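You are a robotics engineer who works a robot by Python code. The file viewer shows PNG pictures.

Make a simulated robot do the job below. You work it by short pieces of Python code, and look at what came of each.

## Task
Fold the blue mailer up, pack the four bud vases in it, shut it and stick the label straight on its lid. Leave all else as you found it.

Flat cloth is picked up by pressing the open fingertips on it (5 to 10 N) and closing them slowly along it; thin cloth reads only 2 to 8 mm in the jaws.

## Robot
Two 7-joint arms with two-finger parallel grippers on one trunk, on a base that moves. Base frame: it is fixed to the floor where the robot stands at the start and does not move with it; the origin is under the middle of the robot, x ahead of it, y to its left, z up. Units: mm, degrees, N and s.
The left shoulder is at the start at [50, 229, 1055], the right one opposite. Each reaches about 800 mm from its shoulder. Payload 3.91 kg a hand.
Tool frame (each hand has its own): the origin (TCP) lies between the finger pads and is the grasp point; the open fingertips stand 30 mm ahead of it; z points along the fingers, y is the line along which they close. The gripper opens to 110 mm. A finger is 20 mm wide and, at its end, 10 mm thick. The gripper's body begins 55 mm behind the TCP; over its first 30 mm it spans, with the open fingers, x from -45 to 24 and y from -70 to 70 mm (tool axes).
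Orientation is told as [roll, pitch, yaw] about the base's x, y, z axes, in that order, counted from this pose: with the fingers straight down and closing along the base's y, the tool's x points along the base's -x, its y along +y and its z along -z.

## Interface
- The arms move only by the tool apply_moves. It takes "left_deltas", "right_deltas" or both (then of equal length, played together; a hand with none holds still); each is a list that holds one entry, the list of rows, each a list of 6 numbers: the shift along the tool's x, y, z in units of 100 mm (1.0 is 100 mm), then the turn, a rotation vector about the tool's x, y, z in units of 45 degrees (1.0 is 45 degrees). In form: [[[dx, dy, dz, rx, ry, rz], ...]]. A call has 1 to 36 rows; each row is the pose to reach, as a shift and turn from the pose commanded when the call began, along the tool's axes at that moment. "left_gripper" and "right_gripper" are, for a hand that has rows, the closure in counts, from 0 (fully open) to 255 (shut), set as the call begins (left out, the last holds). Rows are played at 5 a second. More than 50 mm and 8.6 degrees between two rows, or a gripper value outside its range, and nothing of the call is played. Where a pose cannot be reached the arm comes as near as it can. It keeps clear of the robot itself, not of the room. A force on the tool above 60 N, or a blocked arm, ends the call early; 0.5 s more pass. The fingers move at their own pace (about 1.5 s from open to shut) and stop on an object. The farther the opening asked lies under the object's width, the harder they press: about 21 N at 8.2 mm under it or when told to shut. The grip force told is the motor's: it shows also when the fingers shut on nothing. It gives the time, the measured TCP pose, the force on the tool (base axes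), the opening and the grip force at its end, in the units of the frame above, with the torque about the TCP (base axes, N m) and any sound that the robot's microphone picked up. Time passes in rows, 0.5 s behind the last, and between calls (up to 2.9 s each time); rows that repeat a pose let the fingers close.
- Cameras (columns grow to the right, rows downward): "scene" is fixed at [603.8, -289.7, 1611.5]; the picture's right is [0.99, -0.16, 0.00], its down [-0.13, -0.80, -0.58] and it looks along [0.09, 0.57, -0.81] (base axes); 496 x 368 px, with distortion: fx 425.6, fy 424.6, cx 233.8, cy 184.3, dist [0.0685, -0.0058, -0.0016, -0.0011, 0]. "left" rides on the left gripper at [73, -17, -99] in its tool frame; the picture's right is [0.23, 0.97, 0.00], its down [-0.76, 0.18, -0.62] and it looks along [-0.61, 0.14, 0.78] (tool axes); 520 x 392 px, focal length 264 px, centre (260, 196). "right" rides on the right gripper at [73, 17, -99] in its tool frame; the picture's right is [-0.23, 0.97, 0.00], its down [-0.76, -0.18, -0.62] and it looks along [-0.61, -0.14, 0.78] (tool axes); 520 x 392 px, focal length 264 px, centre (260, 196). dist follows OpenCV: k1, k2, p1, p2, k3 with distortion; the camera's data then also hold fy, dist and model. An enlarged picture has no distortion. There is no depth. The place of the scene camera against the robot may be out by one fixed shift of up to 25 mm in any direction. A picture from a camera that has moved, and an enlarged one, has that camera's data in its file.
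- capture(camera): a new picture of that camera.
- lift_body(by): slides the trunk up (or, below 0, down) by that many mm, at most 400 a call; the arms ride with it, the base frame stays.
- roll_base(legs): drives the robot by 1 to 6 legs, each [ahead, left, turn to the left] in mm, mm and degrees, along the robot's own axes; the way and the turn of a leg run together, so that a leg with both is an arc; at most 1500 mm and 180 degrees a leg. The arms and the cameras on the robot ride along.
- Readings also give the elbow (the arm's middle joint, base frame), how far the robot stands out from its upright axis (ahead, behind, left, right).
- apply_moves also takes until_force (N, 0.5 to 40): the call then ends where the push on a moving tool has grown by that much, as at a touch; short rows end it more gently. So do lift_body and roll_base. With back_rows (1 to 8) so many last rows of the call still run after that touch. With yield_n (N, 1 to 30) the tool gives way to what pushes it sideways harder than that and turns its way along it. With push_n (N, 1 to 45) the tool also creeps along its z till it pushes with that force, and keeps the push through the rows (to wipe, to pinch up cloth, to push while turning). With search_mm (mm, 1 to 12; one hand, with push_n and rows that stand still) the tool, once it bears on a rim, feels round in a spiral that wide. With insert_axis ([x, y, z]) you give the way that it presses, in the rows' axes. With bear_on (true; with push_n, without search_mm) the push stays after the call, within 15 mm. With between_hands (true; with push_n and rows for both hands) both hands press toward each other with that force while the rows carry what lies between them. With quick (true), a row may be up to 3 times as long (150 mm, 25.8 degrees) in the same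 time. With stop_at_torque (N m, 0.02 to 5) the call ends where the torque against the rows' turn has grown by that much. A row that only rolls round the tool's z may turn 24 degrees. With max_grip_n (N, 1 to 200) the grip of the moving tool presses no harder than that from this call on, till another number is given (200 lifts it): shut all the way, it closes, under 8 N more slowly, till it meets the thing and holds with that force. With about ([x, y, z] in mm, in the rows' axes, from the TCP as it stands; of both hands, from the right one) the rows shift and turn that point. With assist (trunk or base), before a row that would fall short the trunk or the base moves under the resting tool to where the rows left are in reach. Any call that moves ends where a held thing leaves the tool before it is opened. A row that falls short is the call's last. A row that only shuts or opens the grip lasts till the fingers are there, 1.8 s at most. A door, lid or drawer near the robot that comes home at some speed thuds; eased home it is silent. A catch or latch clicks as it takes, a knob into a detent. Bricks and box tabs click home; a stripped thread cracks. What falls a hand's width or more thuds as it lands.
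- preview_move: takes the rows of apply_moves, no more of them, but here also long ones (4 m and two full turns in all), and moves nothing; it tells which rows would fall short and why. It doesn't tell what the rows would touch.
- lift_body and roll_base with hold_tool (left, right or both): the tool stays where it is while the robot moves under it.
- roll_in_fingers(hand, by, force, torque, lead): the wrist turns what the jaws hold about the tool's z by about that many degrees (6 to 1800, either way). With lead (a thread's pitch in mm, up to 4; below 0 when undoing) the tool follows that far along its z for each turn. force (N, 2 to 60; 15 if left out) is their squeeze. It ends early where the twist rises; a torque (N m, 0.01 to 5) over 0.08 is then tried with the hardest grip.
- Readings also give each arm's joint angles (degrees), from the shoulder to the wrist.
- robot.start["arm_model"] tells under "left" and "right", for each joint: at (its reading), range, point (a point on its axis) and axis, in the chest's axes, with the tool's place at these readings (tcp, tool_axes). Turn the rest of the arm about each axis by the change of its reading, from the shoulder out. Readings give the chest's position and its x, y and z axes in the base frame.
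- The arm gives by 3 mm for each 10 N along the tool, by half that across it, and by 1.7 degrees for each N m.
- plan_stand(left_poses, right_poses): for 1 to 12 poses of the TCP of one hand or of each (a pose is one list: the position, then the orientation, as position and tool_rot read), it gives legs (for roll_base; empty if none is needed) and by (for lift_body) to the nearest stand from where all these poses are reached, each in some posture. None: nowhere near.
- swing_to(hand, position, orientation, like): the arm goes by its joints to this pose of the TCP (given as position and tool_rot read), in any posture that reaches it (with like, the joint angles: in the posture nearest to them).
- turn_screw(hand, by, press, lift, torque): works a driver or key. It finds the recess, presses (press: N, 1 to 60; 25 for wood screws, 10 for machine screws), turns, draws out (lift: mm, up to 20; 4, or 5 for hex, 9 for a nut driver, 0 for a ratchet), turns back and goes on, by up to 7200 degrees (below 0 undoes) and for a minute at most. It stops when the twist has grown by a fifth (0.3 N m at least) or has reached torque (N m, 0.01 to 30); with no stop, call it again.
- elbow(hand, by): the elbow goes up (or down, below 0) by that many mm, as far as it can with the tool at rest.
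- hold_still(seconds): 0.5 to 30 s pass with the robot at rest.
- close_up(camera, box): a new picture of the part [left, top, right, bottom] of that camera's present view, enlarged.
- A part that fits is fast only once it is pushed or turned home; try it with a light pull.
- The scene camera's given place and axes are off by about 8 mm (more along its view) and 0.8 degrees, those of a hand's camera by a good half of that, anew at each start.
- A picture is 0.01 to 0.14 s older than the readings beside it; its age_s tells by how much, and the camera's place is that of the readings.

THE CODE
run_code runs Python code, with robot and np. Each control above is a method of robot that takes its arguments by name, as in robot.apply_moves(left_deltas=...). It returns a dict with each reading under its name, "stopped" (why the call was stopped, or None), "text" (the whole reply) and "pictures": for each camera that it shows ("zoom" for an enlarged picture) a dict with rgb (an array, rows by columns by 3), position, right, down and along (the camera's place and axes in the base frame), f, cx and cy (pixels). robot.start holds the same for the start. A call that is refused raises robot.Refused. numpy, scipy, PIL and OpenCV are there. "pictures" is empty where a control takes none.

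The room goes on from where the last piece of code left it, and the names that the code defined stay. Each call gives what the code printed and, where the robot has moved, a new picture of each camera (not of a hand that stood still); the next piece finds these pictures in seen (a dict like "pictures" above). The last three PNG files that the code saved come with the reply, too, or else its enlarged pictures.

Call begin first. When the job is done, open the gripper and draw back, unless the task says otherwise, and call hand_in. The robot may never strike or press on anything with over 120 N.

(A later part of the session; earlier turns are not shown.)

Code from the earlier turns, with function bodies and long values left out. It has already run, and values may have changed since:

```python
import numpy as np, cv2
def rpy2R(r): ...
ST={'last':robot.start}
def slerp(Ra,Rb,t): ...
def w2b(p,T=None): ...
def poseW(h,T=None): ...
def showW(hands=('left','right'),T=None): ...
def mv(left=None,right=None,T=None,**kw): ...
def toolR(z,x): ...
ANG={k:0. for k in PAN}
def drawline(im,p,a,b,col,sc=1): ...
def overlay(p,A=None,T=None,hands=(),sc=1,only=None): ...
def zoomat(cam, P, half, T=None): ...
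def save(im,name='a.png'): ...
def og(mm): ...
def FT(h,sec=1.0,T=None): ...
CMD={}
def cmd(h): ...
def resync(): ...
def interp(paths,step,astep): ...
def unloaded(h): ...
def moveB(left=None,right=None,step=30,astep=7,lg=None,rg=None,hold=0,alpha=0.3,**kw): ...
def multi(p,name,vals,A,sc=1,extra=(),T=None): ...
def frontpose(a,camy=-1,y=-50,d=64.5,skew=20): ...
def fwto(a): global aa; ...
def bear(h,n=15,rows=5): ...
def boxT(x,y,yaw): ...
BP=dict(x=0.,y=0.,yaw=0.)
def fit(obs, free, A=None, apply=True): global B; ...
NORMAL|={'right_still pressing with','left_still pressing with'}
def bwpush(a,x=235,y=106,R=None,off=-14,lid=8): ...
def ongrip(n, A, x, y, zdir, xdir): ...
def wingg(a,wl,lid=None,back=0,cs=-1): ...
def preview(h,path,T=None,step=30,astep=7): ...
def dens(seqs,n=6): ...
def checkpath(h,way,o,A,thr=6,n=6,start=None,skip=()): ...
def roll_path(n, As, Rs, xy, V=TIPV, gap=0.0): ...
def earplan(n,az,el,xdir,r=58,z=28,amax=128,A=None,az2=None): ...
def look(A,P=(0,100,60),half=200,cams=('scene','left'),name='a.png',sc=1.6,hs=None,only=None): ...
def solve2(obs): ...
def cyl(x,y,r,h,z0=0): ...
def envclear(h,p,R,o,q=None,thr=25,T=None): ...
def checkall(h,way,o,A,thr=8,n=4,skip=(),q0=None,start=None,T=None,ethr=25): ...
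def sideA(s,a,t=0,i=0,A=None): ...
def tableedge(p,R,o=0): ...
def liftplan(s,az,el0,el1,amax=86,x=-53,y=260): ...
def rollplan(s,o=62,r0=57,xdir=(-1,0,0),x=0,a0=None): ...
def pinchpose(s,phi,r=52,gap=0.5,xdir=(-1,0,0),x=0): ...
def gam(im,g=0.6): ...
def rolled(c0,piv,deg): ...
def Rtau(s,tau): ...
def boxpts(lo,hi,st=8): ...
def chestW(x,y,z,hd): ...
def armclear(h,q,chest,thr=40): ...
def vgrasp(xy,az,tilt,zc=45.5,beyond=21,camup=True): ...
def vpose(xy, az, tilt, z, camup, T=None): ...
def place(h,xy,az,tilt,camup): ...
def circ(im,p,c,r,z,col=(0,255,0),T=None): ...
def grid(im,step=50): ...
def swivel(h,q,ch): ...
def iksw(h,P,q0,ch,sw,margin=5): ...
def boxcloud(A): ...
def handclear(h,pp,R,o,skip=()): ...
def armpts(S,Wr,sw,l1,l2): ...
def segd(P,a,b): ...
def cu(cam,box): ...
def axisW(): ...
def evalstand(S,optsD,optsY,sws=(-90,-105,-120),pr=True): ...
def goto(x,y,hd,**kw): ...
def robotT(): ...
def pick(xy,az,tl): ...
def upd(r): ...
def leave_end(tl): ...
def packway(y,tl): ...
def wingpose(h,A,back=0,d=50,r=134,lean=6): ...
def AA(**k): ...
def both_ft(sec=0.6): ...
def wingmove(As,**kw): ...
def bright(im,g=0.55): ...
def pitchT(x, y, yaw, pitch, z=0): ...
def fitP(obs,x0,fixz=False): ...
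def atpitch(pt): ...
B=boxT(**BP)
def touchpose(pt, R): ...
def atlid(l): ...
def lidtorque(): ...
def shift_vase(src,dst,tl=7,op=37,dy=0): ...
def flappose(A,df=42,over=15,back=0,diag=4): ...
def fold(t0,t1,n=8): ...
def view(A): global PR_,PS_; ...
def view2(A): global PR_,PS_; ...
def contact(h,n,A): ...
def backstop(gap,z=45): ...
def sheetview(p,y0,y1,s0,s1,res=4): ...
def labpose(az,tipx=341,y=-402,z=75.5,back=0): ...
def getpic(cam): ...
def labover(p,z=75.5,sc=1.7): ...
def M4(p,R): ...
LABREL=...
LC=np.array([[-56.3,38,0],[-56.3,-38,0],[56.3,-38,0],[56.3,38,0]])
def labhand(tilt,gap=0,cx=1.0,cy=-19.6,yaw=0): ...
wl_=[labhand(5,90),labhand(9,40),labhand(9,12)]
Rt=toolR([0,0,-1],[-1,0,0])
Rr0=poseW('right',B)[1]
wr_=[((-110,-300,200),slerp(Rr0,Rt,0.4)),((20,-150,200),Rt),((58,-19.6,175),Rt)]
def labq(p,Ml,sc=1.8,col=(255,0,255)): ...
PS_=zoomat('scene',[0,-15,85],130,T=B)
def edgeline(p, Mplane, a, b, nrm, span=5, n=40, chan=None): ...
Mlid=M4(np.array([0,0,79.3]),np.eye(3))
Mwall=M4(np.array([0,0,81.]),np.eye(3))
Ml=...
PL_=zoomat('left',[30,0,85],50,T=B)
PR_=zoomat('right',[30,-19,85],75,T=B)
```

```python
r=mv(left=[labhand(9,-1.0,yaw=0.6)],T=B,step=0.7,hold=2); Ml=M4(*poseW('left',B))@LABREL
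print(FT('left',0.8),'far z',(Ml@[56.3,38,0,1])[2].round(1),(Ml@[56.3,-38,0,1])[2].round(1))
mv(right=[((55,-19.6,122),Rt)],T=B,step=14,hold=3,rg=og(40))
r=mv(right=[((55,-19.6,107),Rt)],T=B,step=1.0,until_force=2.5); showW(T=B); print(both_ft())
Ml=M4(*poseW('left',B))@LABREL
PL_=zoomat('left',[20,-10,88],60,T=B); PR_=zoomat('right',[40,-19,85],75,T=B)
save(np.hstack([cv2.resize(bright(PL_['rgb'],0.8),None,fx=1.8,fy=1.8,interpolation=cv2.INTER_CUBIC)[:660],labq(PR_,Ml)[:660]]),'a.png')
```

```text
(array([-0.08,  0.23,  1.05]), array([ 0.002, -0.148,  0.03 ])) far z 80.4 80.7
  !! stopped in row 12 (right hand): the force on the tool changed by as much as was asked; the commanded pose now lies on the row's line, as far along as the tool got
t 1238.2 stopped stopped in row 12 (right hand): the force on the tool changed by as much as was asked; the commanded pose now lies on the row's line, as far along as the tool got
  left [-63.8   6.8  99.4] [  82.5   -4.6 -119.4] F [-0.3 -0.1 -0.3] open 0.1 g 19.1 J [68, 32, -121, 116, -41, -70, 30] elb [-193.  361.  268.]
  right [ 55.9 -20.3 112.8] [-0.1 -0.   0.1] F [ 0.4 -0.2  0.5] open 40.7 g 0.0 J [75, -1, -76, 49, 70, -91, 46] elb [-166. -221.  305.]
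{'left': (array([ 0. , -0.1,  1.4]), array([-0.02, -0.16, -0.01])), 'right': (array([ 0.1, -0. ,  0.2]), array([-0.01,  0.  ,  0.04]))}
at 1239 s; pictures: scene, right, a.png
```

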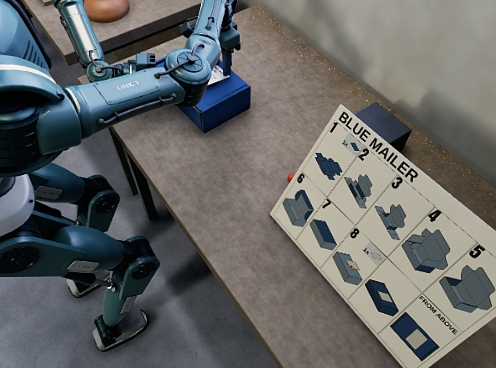

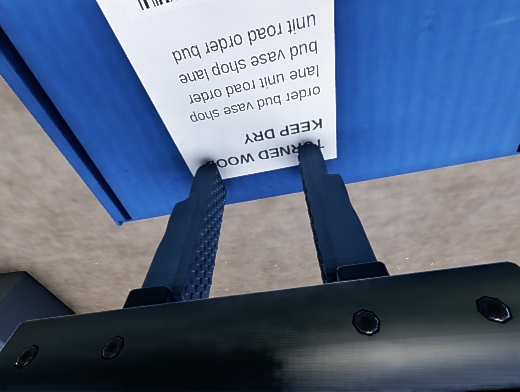

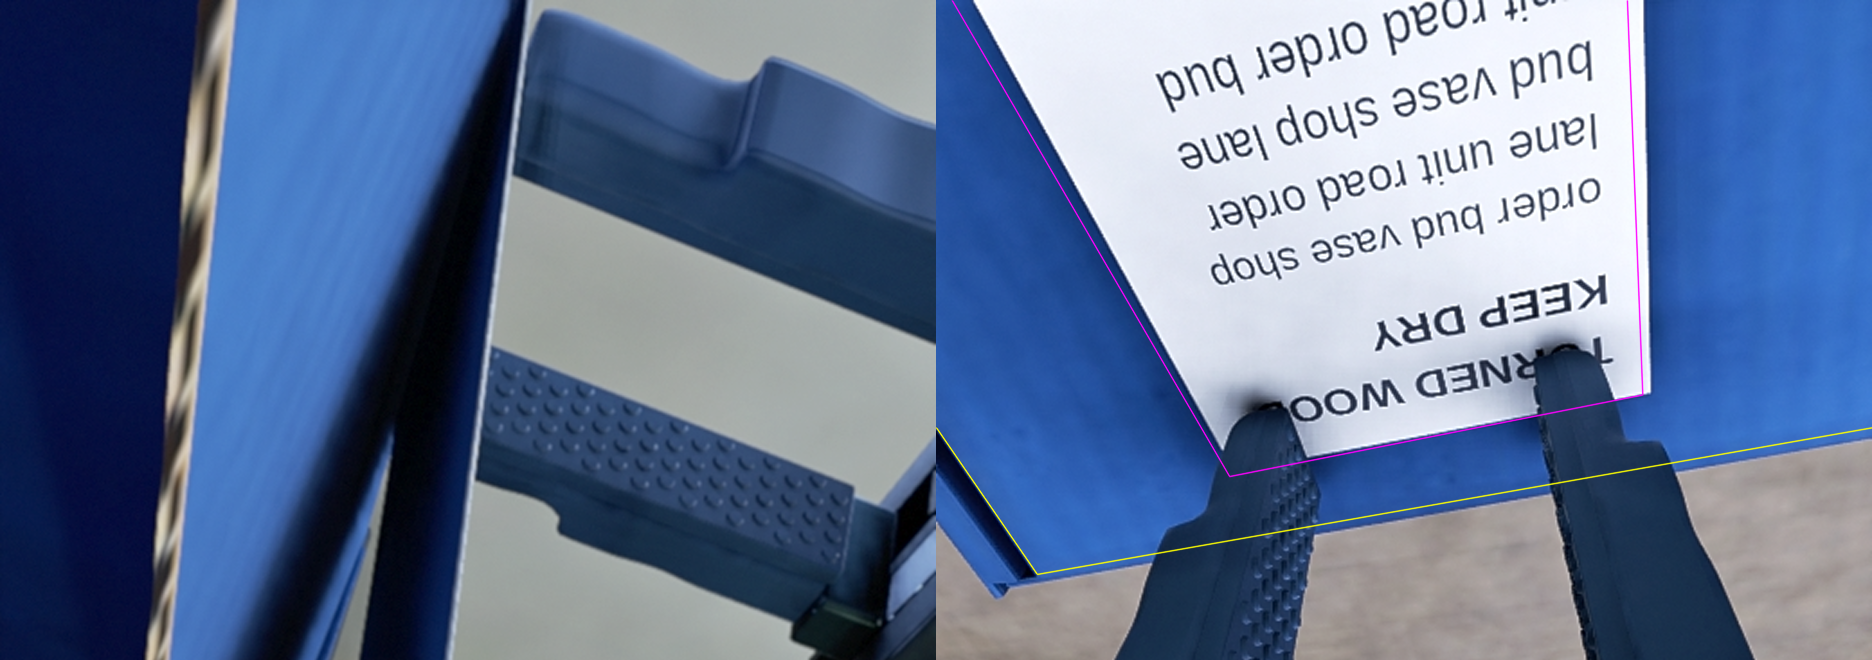

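```python
bear('right',5,rows=6); print(both_ft())
pp,R=poseW('left',B)
mv(left=[(pp+2.5*R[:,1],R)],T=B,lg=og(7),hold=6,max_grip_n=200); print(both_ft(),ST['last']['left_opening'])
for d in (10,20,32):
    r=mv(left=[(pp+2.5*R[:,1]-d*R[:,2],R)],T=B,step=2,hold=1); print(d,both_ft())
showW(T=B)
Mflat=M4(np.array([1.5,-19.6,79.6]),np.eye(3))
PL_=zoomat('left',[0,-10,85],70,T=B); PR_=zoomat('right',[30,-19,80],90,T=B)
save(np.hstack([cv2.resize(bright(PL_['rgb'],0.8),None,fx=1.8,fy=1.8,interpolation=cv2.INTER_CUBIC)[:660],labq(PR_,Mflat)[:660]]),'a.png')
```

```text
{'left': (array([0.5, 0. , 0.3]), array([ 0.05, -0.14,  0.01])), 'right': (array([ 0. , -0.5,  4. ]), array([0.03, 0.05, 0.02]))}
{'left': (array([-0.4, -0.1, -0.7]), array([-0.02,  0.  , -0.02])), 'right': (array([-0.3, -0.1,  5.5]), array([0.01, 0.07, 0.  ]))} 5.9
10 {'left': (array([-0.1,  0. , -0.8]), array([ 0.02,  0.04, -0.04])), 'right': (array([-0.4, -0.2,  5.7]), array([0.  , 0.04, 0.  ]))}
20 {'left': (array([-0.2,  0. , -0.2]), array([-0.03,  0.01,  0.02])), 'right': (array([-0. , -0.2,  5.4]), array([ 0.02,  0.04, -0.01]))}
32 {'left': (array([ 0.2, -0.2,  0.1]), array([ 0.04, -0.01,  0.05])), 'right': (array([-0.1, -0.8,  4.9]), array([-0.01, -0.03, -0.05]))}
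t 1249.4 stopped None
  left [-91.1  22.9 107.6] [  82.5   -4.6 -119.4] F [-0.1 -1.2  0. ] open 6.1 g 0.1 J [67, 36, -122, 122, -43, -72, 28] elb [-205.  381.  270.]
  right [ 55.2 -20.5 109.9] [-0.1 -0.2 -0.2] F [-0.6  0.6  4.4] open 40.4 g 0.1 J [75, -2, -76, 49, 69, -90, 46] elb [-170. -222.  304.]
at 1249 s; pictures: scene, left, a.png
```

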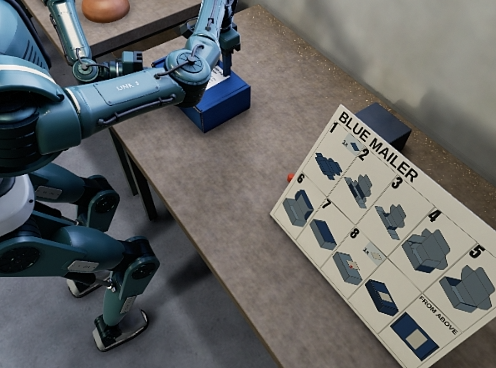

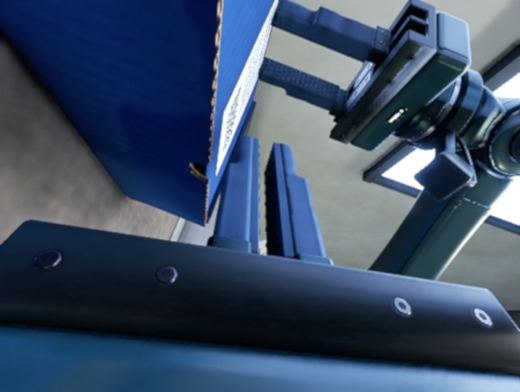

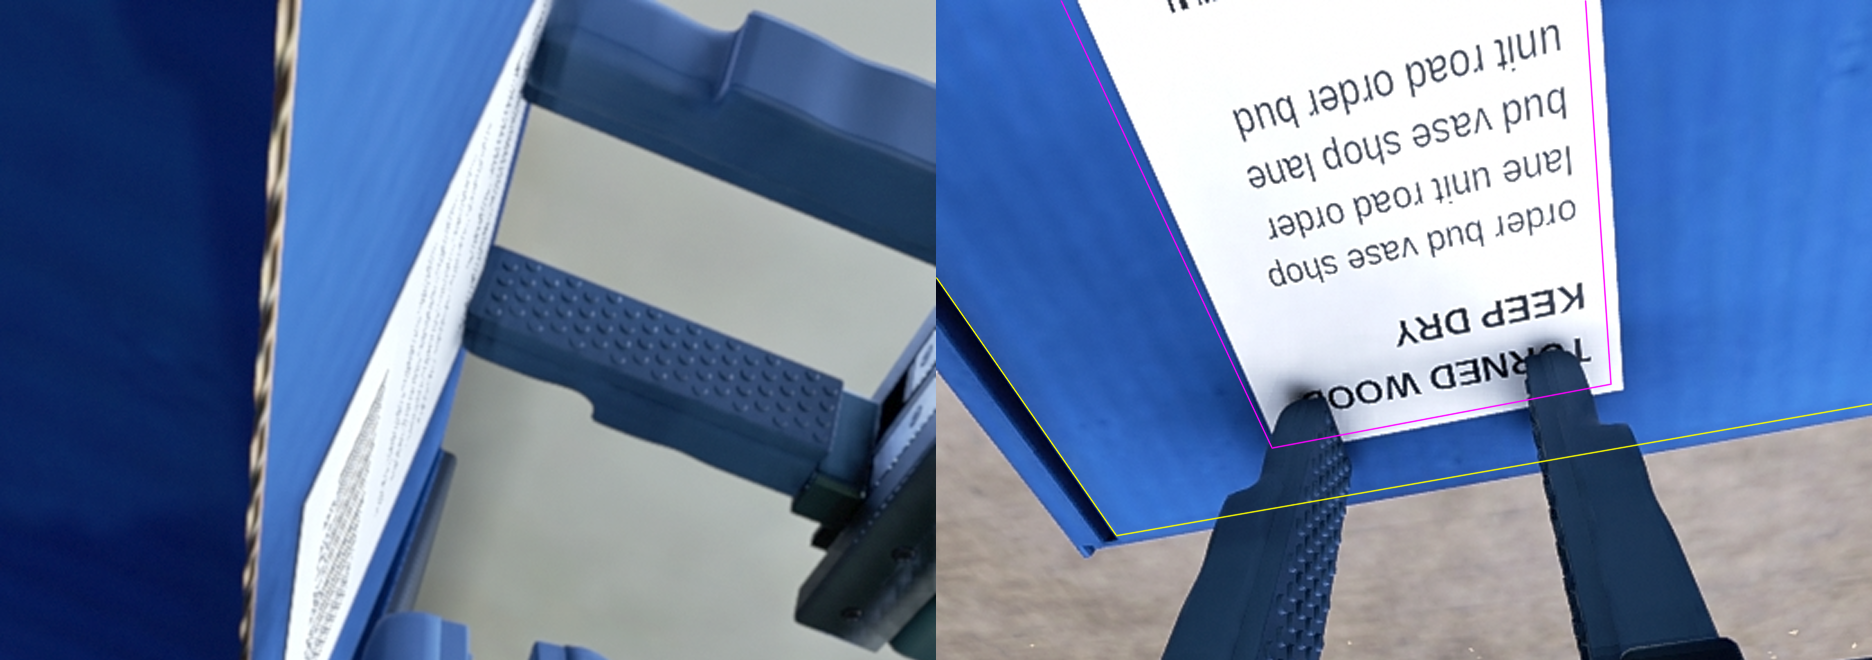

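```python
pp,R=poseW('left',B)
mv(left=[(pp+[-12,25,25],R),(pp+[0,120,70],R),(pp+[30,210,90],R)],T=B,step=20,hold=1)
pp,R=poseW('right',B)
mv(right=[(pp+[0,0,8],R)],T=B,step=2); mv(right=[((15,-19.6,190),Rt)],T=B,step=15,hold=3,rg=0); showW(T=B)
def measure():
    global PR_
    PR_=zoomat('right',[0,-8,80],150,T=B)
    print('label L',edgeline(PR_,Mflat,(-50,38),(50,38),(0,1)),'R',edgeline(PR_,Mflat,(-50,-38),(50,-38),(0,1)),'far',edgeline(PR_,Mflat,(56.3,-34),(56.3,34),(1,0)),'near',edgeline(PR_,Mflat,(-56.3,-34),(-56.3,34),(1,0)))
    print('lid back',edgeline(PR_,Mlid,(77,-50),(77,40),(1,0)),'wall L',edgeline(PR_,Mwall,(-70,119),(70,119),(0,1),3.5),'wall R',edgeline(PR_,Mwall,(-70,-119),(70,-119),(0,1),3.5))
    save(labq(PR_,Mflat),'a.png')
measure()
```

```text
t 1255.7 stopped None
  left [-60.5 234.2 196.1] [  82.4   -4.6 -119.4] F [-0.4  0.7 -0.5] open 6.1 g 0.0 J [81, 86, -118, 130, -63, -29, 48] elb [-399.  529.  365.]
  right [ 15.3 -18.8 187.3] [ 0.1  0.  -0.1] F [-0.6  0.5 -0.7] open 109.7 g 0.1 J [79, 5, -72, 68, 73, -101, 57] elb [-164. -257.  327.]
label L {'yaw': 0.05, 'off': 1.6, 'n': 39} R {'yaw': -0.62, 'off': 1.6, 'n': 40} far {'yaw': -0.03, 'off': -1.0, 'n': 40} near {'yaw': -0.03, 'off': -3.1, 'n': 16}
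lid back {'yaw': -0.07, 'off': -1.9, 'n': 40} wall L {'yaw': -0.19, 'off': 0.9, 'n': 26} wall R {'yaw': -0.23, 'off': 1.3, 'n': 25}
at 1256 s; pictures: scene, right, left, a.png
```

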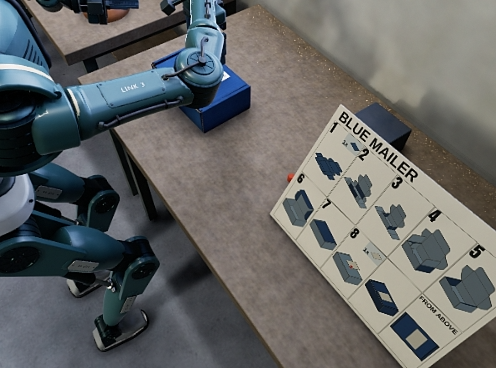

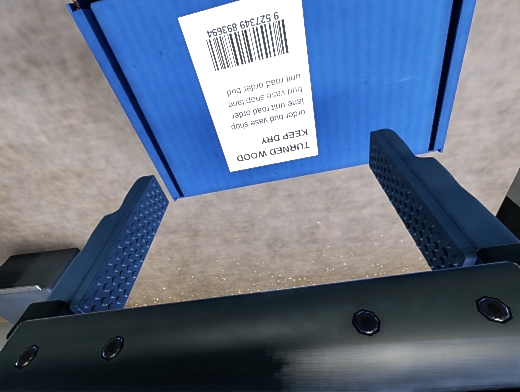

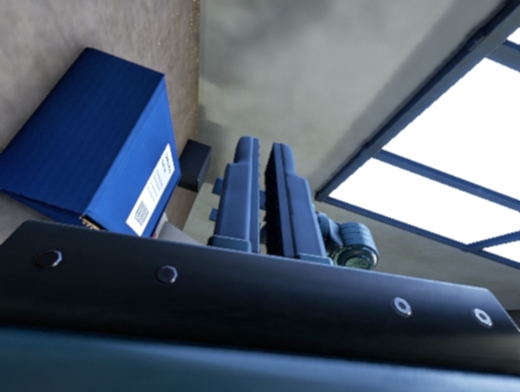

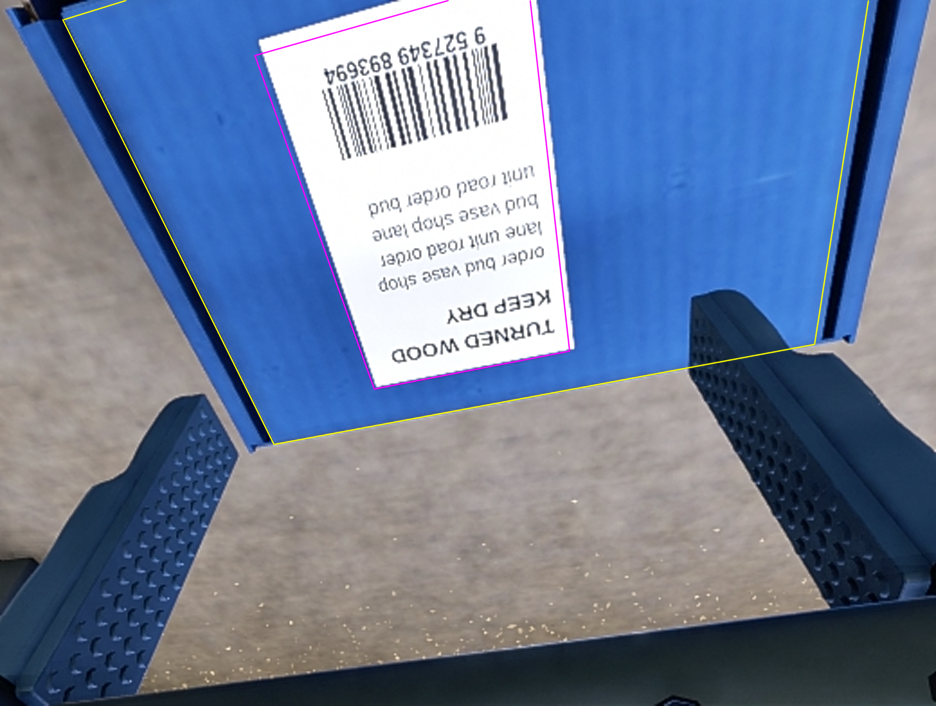

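```python
def press(x,op,n=10,y=-19.0):
    mv(right=[((x,y,116),Rt)],T=B,step=10,hold=2,rg=og(op) if op else 255)
    r=mv(right=[((x,y,103),Rt)],T=B,step=1.3,until_force=2.5)
    if not r['stopped']: print('no touch'); return False
    r=upd(robot.apply_moves(right_deltas=[[[0,0,0,0,0,0]]*9],push_n=n)); CMD['right']=unloaded('right')
    pp,R=poseW('right',B); print((x,op),'tip z',round(pp[2]-30,1),'F',(np.array(r.get('right_mean force',r['right_force']))@B[:3,:3]).round(1))
    mv(right=[((pp[0],pp[1],116),Rt)],T=B,step=3)
    return True
_upd=upd
def upd(r):
    if 'left_position' in r: ST['last']=r
    ex=[l for l in r['text'].split('\n') if l.strip() and l.split(':')[0] not in NORMAL and not l.startswith('stops so far') and 'changed by as much as was asked' not in l]
    if ex: print('  !!',' | '.join(ex)[:400])
    return r
mv(right=[((0,-19,135),Rt)],T=B,step=15,hold=5,rg=255)
for x,op in ((1,0),(1,50),(-43,50),(44,50)):
    if not press(x,op): break
mv(right=[((15,-19.6,190),Rt)],T=B,step=15,hold=4,rg=0); measure()
```

```text
(1, 0) tip z 79.6 F [-1.5 -1.2  9.2]
(1, 50) tip z 80.1 F [-1.6 -2.   9. ]
(-43, 50) tip z 77.3 F [-1.5 -1.5  9.4]
(44, 50) tip z 80.9 F [-1.4 -1.4  9.3]
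label L {'yaw': 0.06, 'off': 2.1, 'n': 32} R {'yaw': -0.53, 'off': 2.4, 'n': 40} far {'yaw': -0.05, 'off': -0.1, 'n': 40} near {'yaw': 0.22, 'off': -1.8, 'n': 11}
lid back {'yaw': -0.06, 'off': -1.2, 'n': 40} wall L {'yaw': -0.11, 'off': 0.9, 'n': 26} wall R {'yaw': -0.18, 'off': 2.5, 'n': 15}
at 1284 s; pictures: scene, a.png
```

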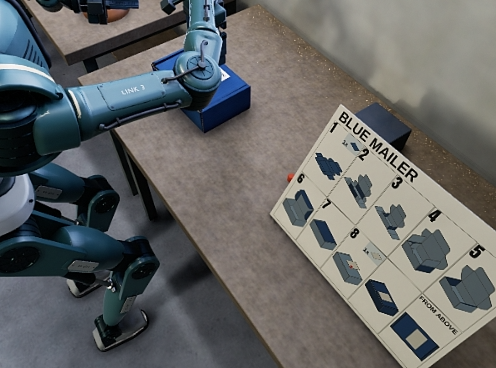

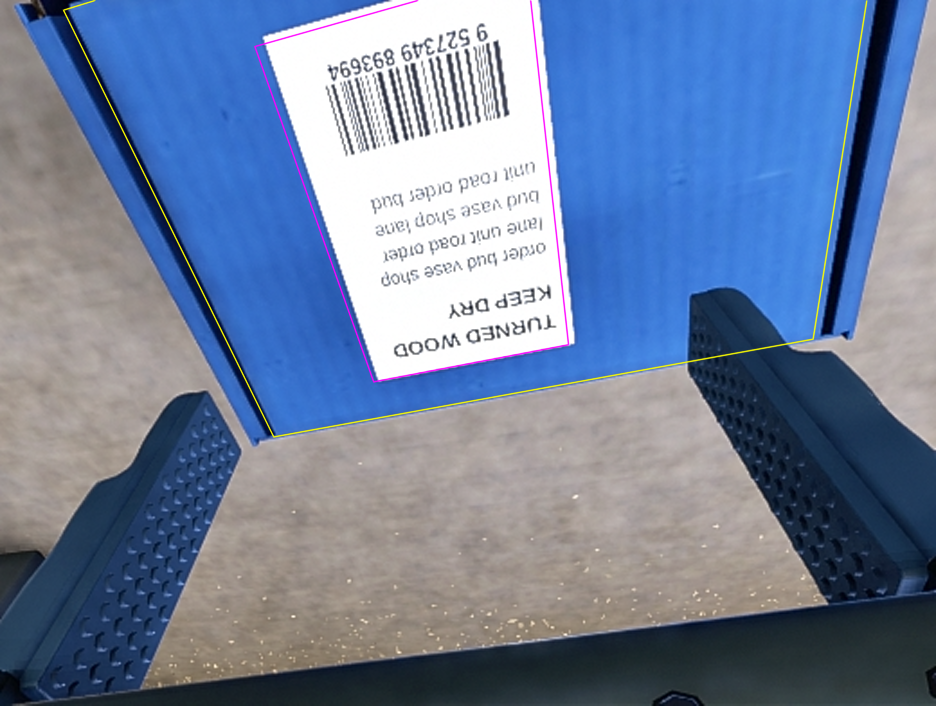

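```python
mv(right=[((0,-18.5,135),Rt)],T=B,step=15,hold=4,rg=og(54))
ok=True
for op,xs_ in ((54,(-45,-22,1,24,46)),(27,(46,24,1,-22,-45)),(0,(-45,-22,1,24,46))):
    for x in xs_:
        ok=ok and press(x,op,n=13,y=-18.7)
mv(right=[((15,-19.6,190),Rt)],T=B,step=15,hold=4,rg=0); measure()
```

```text
(-45, 54) tip z 77.5 F [-1.9 -2.2 11.7]
(-22, 54) tip z 78.4 F [-1.7 -2.2 12.2]
(1, 54) tip z 80.1 F [-2.  -2.7 11.5]
(24, 54) tip z 79.6 F [-2.3 -2.  11.8]
(46, 54) tip z 81.0 F [-2.2 -2.  11.6]
(46, 27) tip z 80.3 F [-2.1 -1.8 11.9]
(24, 27) tip z 79.4 F [-2.1 -2.2 11.9]
(1, 27) tip z 78.7 F [-2.3 -2.1 12. ]
(-22, 27) tip z 78.4 F [-2.1 -1.6 11.9]
(-45, 27) tip z 78.4 F [-2.1 -2.2 12. ]
(-45, 0) tip z 78.2 F [-1.6 -2.1 11.9]
(-22, 0) tip z 78.0 F [-1.8 -2.2 12.2]
(1, 0) tip z 78.7 F [-2.4 -1.9 12.1]
(24, 0) tip z 80.0 F [-2.2 -1.7 11.8]
(46, 0) tip z 79.8 F [-2.3 -2.  12. ]
label L {'yaw': 0.02, 'off': 3.3, 'n': 16} R {'yaw': -0.66, 'off': 2.7, 'n': 40} far {'yaw': -0.18, 'off': 2.9, 'n': 40} near {'yaw': -0.92, 'off': -0.2, 'n': 10}
lid back {'yaw': -0.22, 'off': 2.0, 'n': 40} wall L {'yaw': -0.06, 'off': 3.1, 'n': 18} wall R {'yaw': -0.21, 'off': 2.2, 'n': 40}
at 1376 s; pictures: scene, a.png
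```

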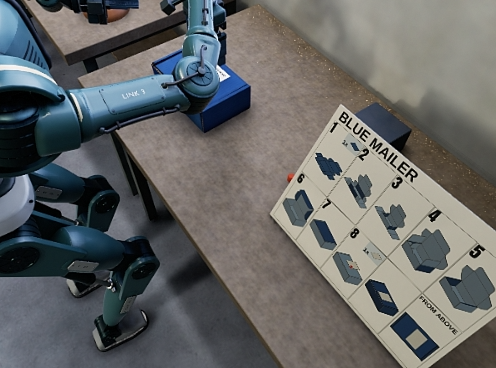

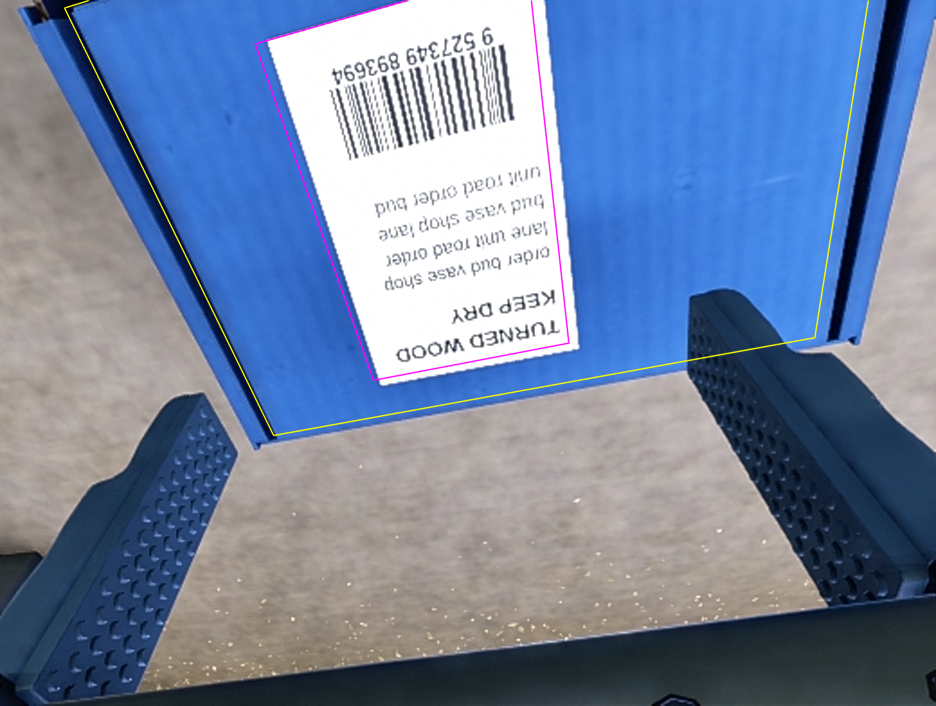

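```python
def relpos():
    p=zoomat('right',[0,-8,80],150,T=B)
    def e(M,a,b,n,s=6): 
        r=edgeline(p,M,a,b,n,s); return r['off'],r['yaw']
    L=e(Mflat,(-50,40),(50,40),(0,1)); R=e(Mflat,(-50,-36),(50,-36),(0,1)); F=e(Mflat,(57.3,-30),(57.3,34),(1,0)); Bk=e(Mlid,(78,-50),(78,40),(1,0)); WR=e(Mwall,(-70,-117),(70,-117),(0,1),3.5)
    print('label R - wall R %.1f | label L - wall R %.1f | far - back %.1f | yaw far-back %.2f sides-wall %.2f'%(R[0]-WR[0],L[0]-WR[0],F[0]-Bk[0],F[1]-Bk[1],(L[1]+R[1])/2-WR[1]))
relpos()
mv(right=[((2,25,135),Rt)],T=B,step=15,hold=5,rg=og(36)); mv(right=[((2,25,115),Rt)],T=B,step=8,hold=2)
r=mv(right=[((2,25,103),Rt)],T=B,step=1.3,until_force=2.5)
r=upd(robot.apply_moves(right_deltas=[[[0,0,0,0,0,0]]*5],push_n=5)); CMD['right']=unloaded('right')
r=upd(robot.apply_moves(right_deltas=[[[0,0,0,0,0,0]]*6],right_gripper=og(29))); CMD['right']=unloaded('right'); print(r['right_opening'],r['right_grasp_force'],(np.array(r.get('right_mean force',r['right_force']))@B[:3,:3]).round(1))
pp,R=poseW('right',B); mv(right=[((pp[0],pp[1],118),Rt)],T=B,step=3)
mv(right=[((15,-19.6,190),Rt)],T=B,step=15,hold=5,rg=0); relpos()
```

```text
label R - wall R 0.6 | label L - wall R 1.1 | far - back 0.9 | yaw far-back 0.10 sides-wall -0.09
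28.9 0.9 [-0.1 -0.8  4.6]
label R - wall R 0.3 | label L - wall R 0.6 | far - back 1.0 | yaw far-back -0.04 sides-wall -0.17
at 1387 s; pictures: scene, 1597_zoom.png, 1606_zoom.png
```

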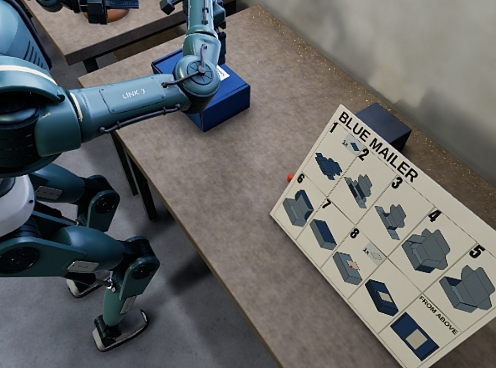

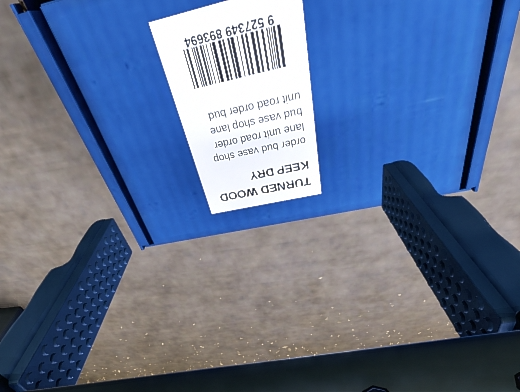

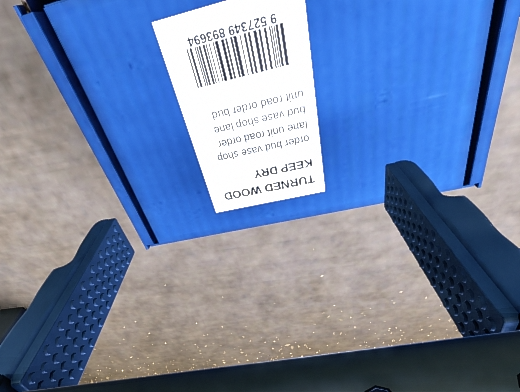

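```python
BP['x']+=1.0; BP['y']+=5.0; B=boxT(**BP)
Mflat=M4(np.array([1.5,-21.6,79.6]),np.eye(3))
def relpos():
    p=zoomat('right',[0,-8,80],150,T=B)
    def e(M,a,b,n,s=5):
        r=edgeline(p,M,a,b,n,s); return r['off'],r['yaw']
    L=e(Mflat,(-50,40),(50,40),(0,1)); R=e(Mflat,(-50,-36),(50,-36),(0,1)); F=e(Mflat,(56.3,-30),(56.3,34),(1,0)); Bk=e(Mlid,(77,-50),(77,40),(1,0)); WR=e(Mwall,(-70,-119),(70,-119),(0,1),3.5)
    print('wall %.1f | label R - wall R %.1f | label L - wall R %.1f | far - back %.1f | yaw far-back %.2f sides-wall %.2f'%(WR[0],R[0]-WR[0],L[0]-WR[0],F[0]-Bk[0],F[1]-Bk[1],(L[1]+R[1])/2-WR[1]))
    save(labq(p,Mflat),'a.png')
relpos()
mv(right=[((10,-30,135),Rt)],T=B,step=15,hold=5,rg=255)
Rl0=poseW('left',B)[1]; tipL=np.array([-40,106,0.])
pl_=lambda z:(tipL-30*Rl0[:,2]*[1,1,0]+[0,0,z],Rl0)
wl_=[((-70,170,140),Rl0),pl_(112),pl_(104)]
w=checkall('left',wl_,0,ANG,thr=12)
mv(left=wl_,T=B,step=18,hold=2,lg=255)
r=mv(left=[pl_(88)],T=B,step=1.2,until_force=3); pp,R=poseW('left',B)
mv(left=[(pp+[0,0,-2.2],R)],T=B,step=1,hold=2); print(both_ft())
mv(right=[((10,-30,115),Rt)],T=B,step=8,hold=2); r=mv(right=[((10,-30,103),Rt)],T=B,step=1.2,until_force=2)
r=upd(robot.apply_moves(right_deltas=[[[0,0,0,0,0,0]]*4],push_n=2.5)); CMD['right']=unloaded('right'); print(both_ft())
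for k in range(3):
    r=upd(robot.apply_moves(right_deltas=[[[0,0.005*i,0,0,0,0] for i in (1,2,3,4)]+[[0,0.02,0,0,0,0]]*3],push_n=2.5)); CMD['right']=unloaded('right')
    print(poseW('right',B)[0].round(1),(np.array(r.get('right_mean force',r['right_force']))@B[:3,:3]).round(1),(np.array(r['left_force'])@B[:3,:3]).round(1))
pp,R=poseW('right',B); mv(right=[((pp[0],pp[1],120),Rt)],T=B,step=3)
pp,R=poseW('left',B); mv(left=[(pp+[0,0,12],R)],T=B,step=3); mv(left=[((-70,170,140),Rl0),((-60,234,196),Rl0)],T=B,step=20,hold=1)
mv(right=[((15,-19.6,190),Rt)],T=B,step=15,hold=5,rg=0); relpos()
```

```text
wall -0.3 | label R - wall R 0.3 | label L - wall R 0.6 | far - back 0.9 | yaw far-back 0.04 sides-wall -0.16
left worst {'fin-:box': 8.5, 'tip-:box': 9.6, 'fin-:sl': 6.4, 'fin-:tl': 6.4, 'fin-:il': 6.9, 'tip+:box': 19.3, 'tip-:sl': 8.6, 'tip-:tl': 8.3, 'tip-:il': 8.4, 'fin+:box': 22.8, 'fin-:fw': 10.5, 'fin-:lid': 12.0, 'fin-:efl': 10.3} ik err 0.0 qmin [  67.   57. -121.  122.  -62.  -55.   37.] qmax [  80.   82. -119.  130.  -55.  -33.   46.]
{'left': (array([-0.4,  0.2,  4. ]), array([-0.02, -0.08, -0.01])), 'right': (array([-0.1, -0.1,  0.2]), array([-0.04,  0.02,  0.02]))}
{'left': (array([0.2, 0.4, 1.4]), array([-0.01, -0.03,  0.01])), 'right': (array([-0. , -0.3,  2.4]), array([-0.  , -0.03, -0.01]))}
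[  9.5 -28.6 109.8] [ 0.1 -2.1  2.6] [-0.6  0.6  1.2]
[  9.9 -27.  110.2] [-1.  -1.6  2.6] [-1.  -1.3  1.1]
[ 10.2 -22.2 108.8] [ 0.1 -1.2  2.6] [ 0.4 -0.2  0.7]
wall 1.0 | label R - wall R 0.1 | label L - wall R -0.2 | far - back 1.1 | yaw far-back 0.02 sides-wall -0.12
at 1411 s; pictures: scene, right, left, a.png
```

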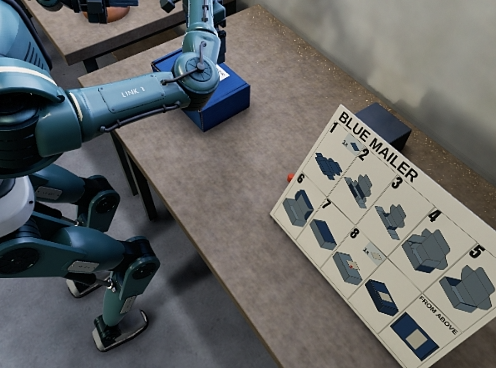

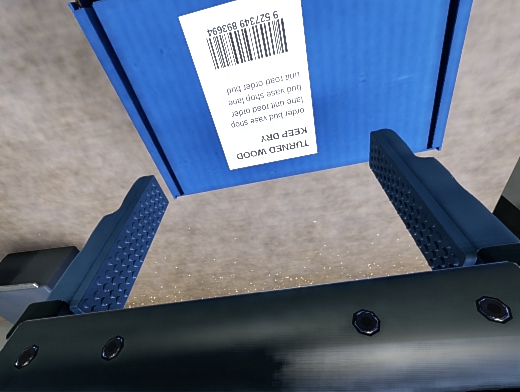

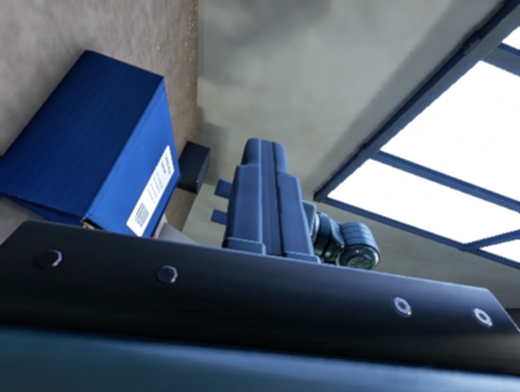

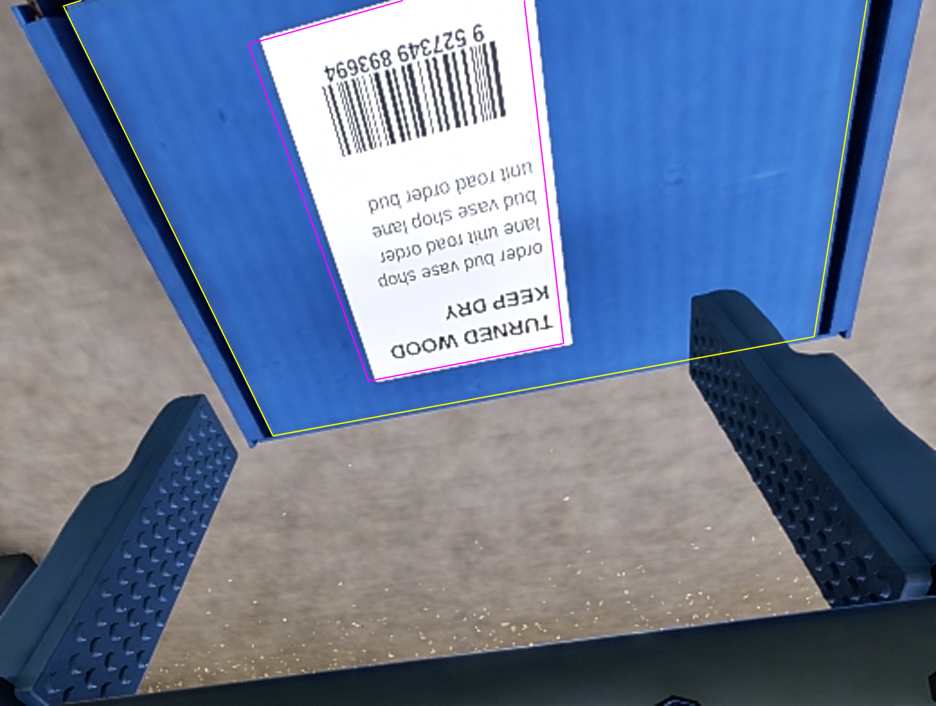

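```python
Rl0=poseW('left',B)[1]
mv(right=[((-20,-120,230),Rt),((-60,-250,230),rpy2R([0,-5,35]))],left=[((-60,240,230),Rl0),((-60,250,250),slerp(Rl0,rpy2R([0,-20,-50]),0.6))],T=B,step=25,astep=6,hold=4,lg=0,rg=0,max_grip_n=200)
goto(-480,-40,0)
PSa=zoomat('scene',[0,0,60],165,T=B)
upd(robot.hold_still(seconds=30)); showW()
PSb=zoomat('scene',[0,0,60],165,T=B)
print('mean change in the picture over 30 s',np.abs(cv2.GaussianBlur(PSa['rgb'].astype(float),(0,0),1.5)-cv2.GaussianBlur(PSb['rgb'].astype(float),(0,0),1.5)).mean().round(2))
save(cv2.resize(bright(PSb['rgb'],0.8),None,fx=2.2,fy=2.2,interpolation=cv2.INTER_CUBIC),'a.png')
a0=robot.start['pictures']['scene']['rgb']; a1=robot.capture(camera='scene')['pictures']['scene']['rgb']
save(cv2.resize(np.hstack([a0,a1]),None,fx=1.8,fy=1.8,interpolation=cv2.INTER_CUBIC),'b.png')
```

```text
(array([-480.8,  -41.3,  381. ]), -0.2) [509.0, 295.0, 598.0, 525.0]
t 1446.8 stopped None
  left [-42.  238.3 250.2] [ 35.9 -26.3 -78.5] F [ 0.2 -0.2 -0.3] open 109.2 g 0.0 J [89, 84, -87, 133, 67, -54, -14] elb [-379.  496.  384.]
  right [ -23.1 -263.1  231.7] [-0.1 -4.8 37.4] F [-0.4 -0.  -0.3] open 110.1 g 0.0 J [80, 51, -70, 106, 86, -99, 17] elb [-222. -494.  352.]
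mean change in the picture over 30 s 1.84
at 1447 s; pictures: scene, right, left, a.png, b.png
```

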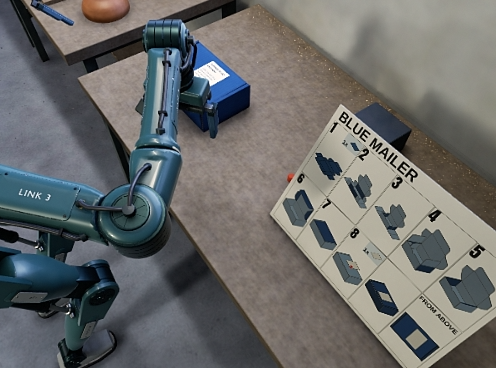

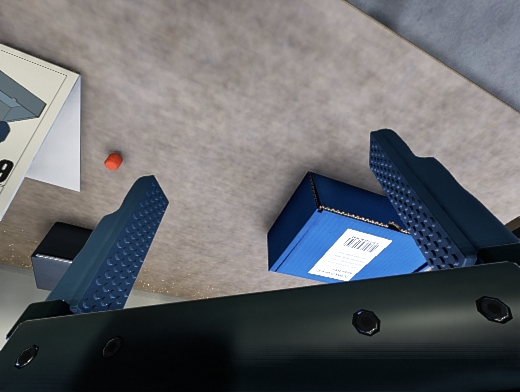

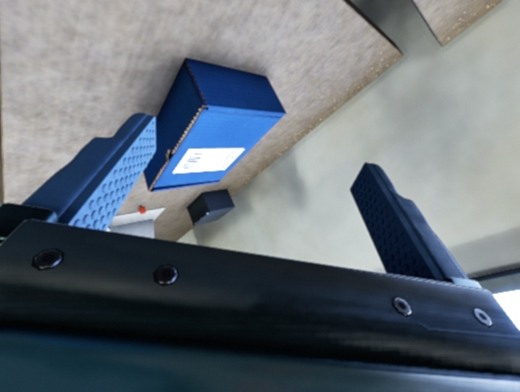

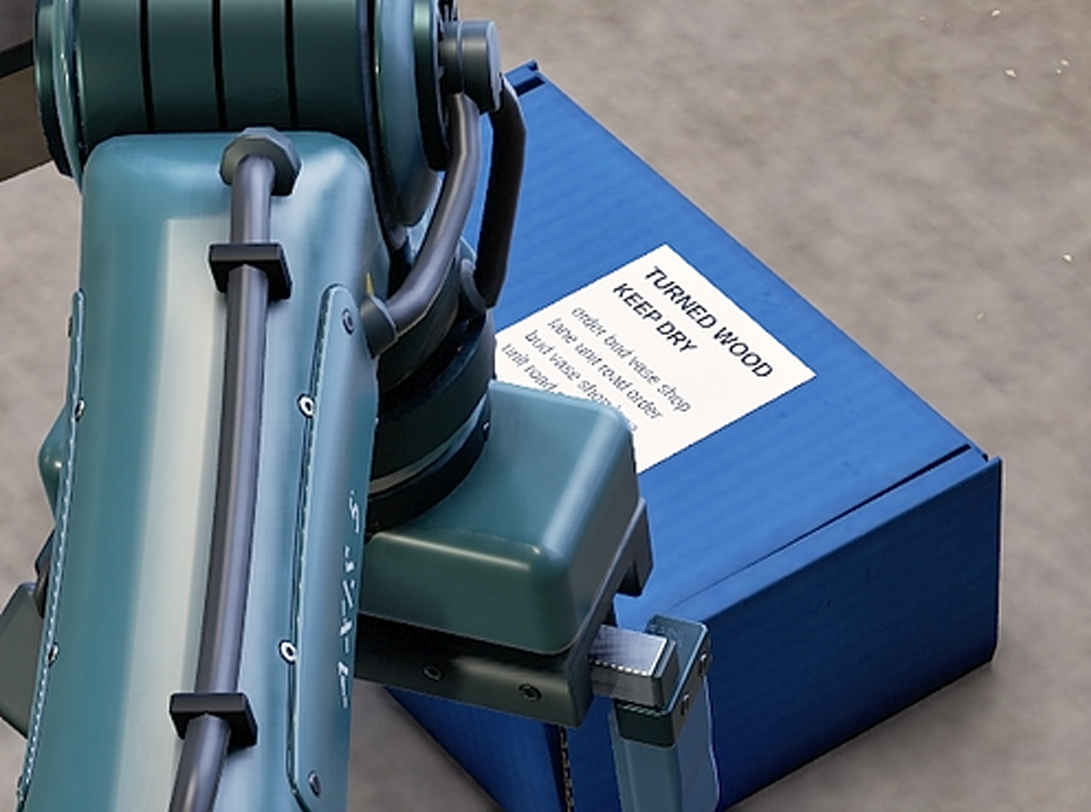

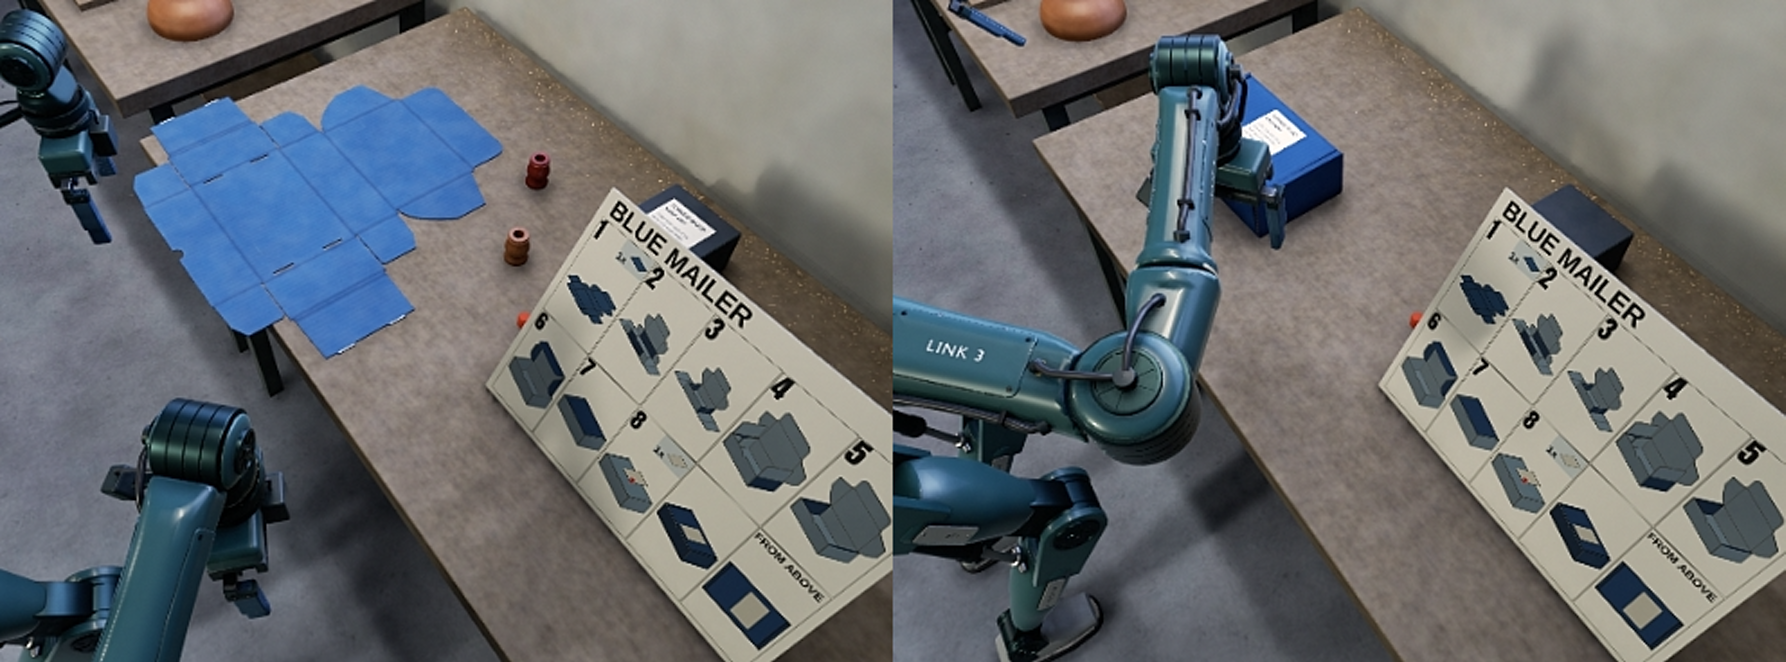

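```python
goto(-680,-40,0)
PSb=zoomat('scene',[0,0,50],165,T=B)
save(cv2.resize(bright(PSb['rgb'],0.75),None,fx=2.2,fy=2.2,interpolation=cv2.INTER_CUBIC),'a.png')
Mf=M4(np.array([1.5,-19.6,79.6]),np.eye(3))
print('label L',edgeline(PSb,Mf,(-50,38),(50,38),(0,1)),'R',edgeline(PSb,Mf,(-50,-38),(50,-38),(0,1)),'far',edgeline(PSb,Mf,(56.3,-34),(56.3,34),(1,0)),'near',edgeline(PSb,Mf,(-56.3,-34),(-56.3,34),(1,0)))
print('lid back',edgeline(PSb,Mlid,(77,-100),(77,100),(1,0)),'wall L',edgeline(PSb,Mwall,(-70,119),(70,119),(0,1),3.5))
showW()
```

```text
(array([-681.2,  -38.1,  380.9]), -0.2) [509.0, 295.0, 598.0, 525.0]
label L {'yaw': 2.02, 'off': -0.6, 'n': 40} R {'yaw': 1.86, 'off': -0.6, 'n': 40} far {'yaw': 0.17, 'off': 1.1, 'n': 40} near {'yaw': 0.22, 'off': -2.4, 'n': 40}
lid back {'yaw': 0.16, 'off': 0.2, 'n': 40} wall L {'yaw': 0.15, 'off': -1.3, 'n': 40}
t 1448.8 stopped None
  left [-243.9  239.1  252.1] [ 35.9 -26.3 -78.5] F [-0.4  0.7  0.1] open 109.2 g 0.0 J [89, 84, -87, 133, 67, -54, -14] elb [-581.  497.  381.]
  right [-224.2 -260.8  229.5] [-0.1 -4.8 37.4] F [0.3 0.3 0.9] open 110.1 g 0.0 J [80, 51, -70, 106, 86, -99, 17] elb [-424. -496.  351.]
at 1449 s; pictures: scene, right, left, a.png
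```

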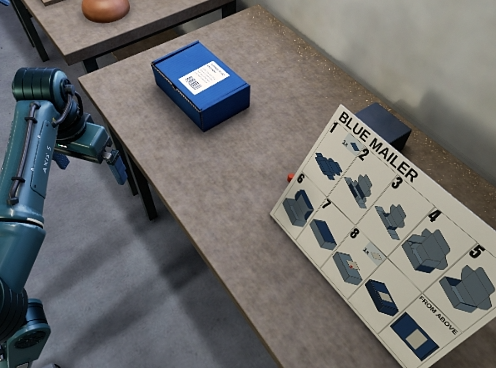

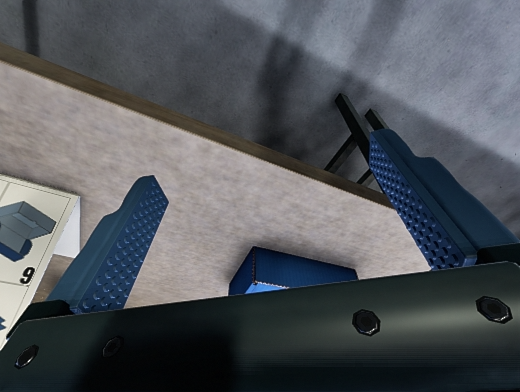

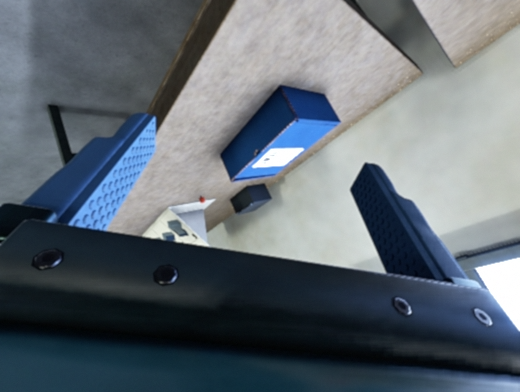

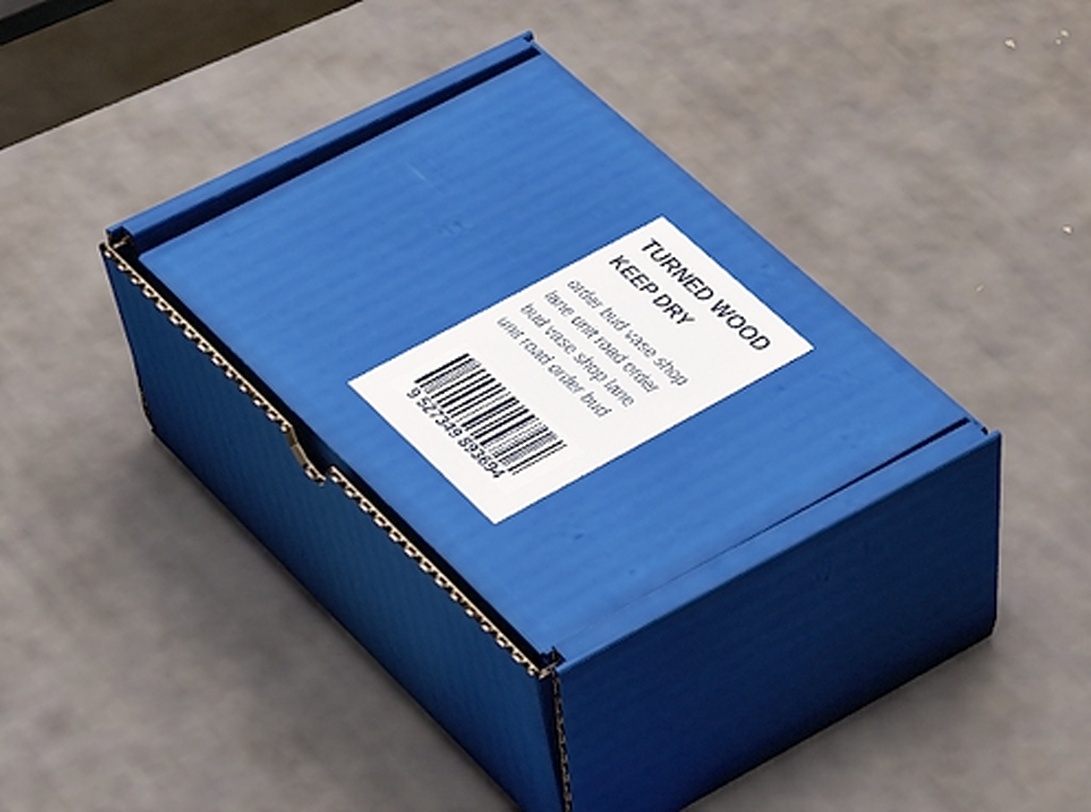

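Request:
hand_in()

```text
Handed in.
```

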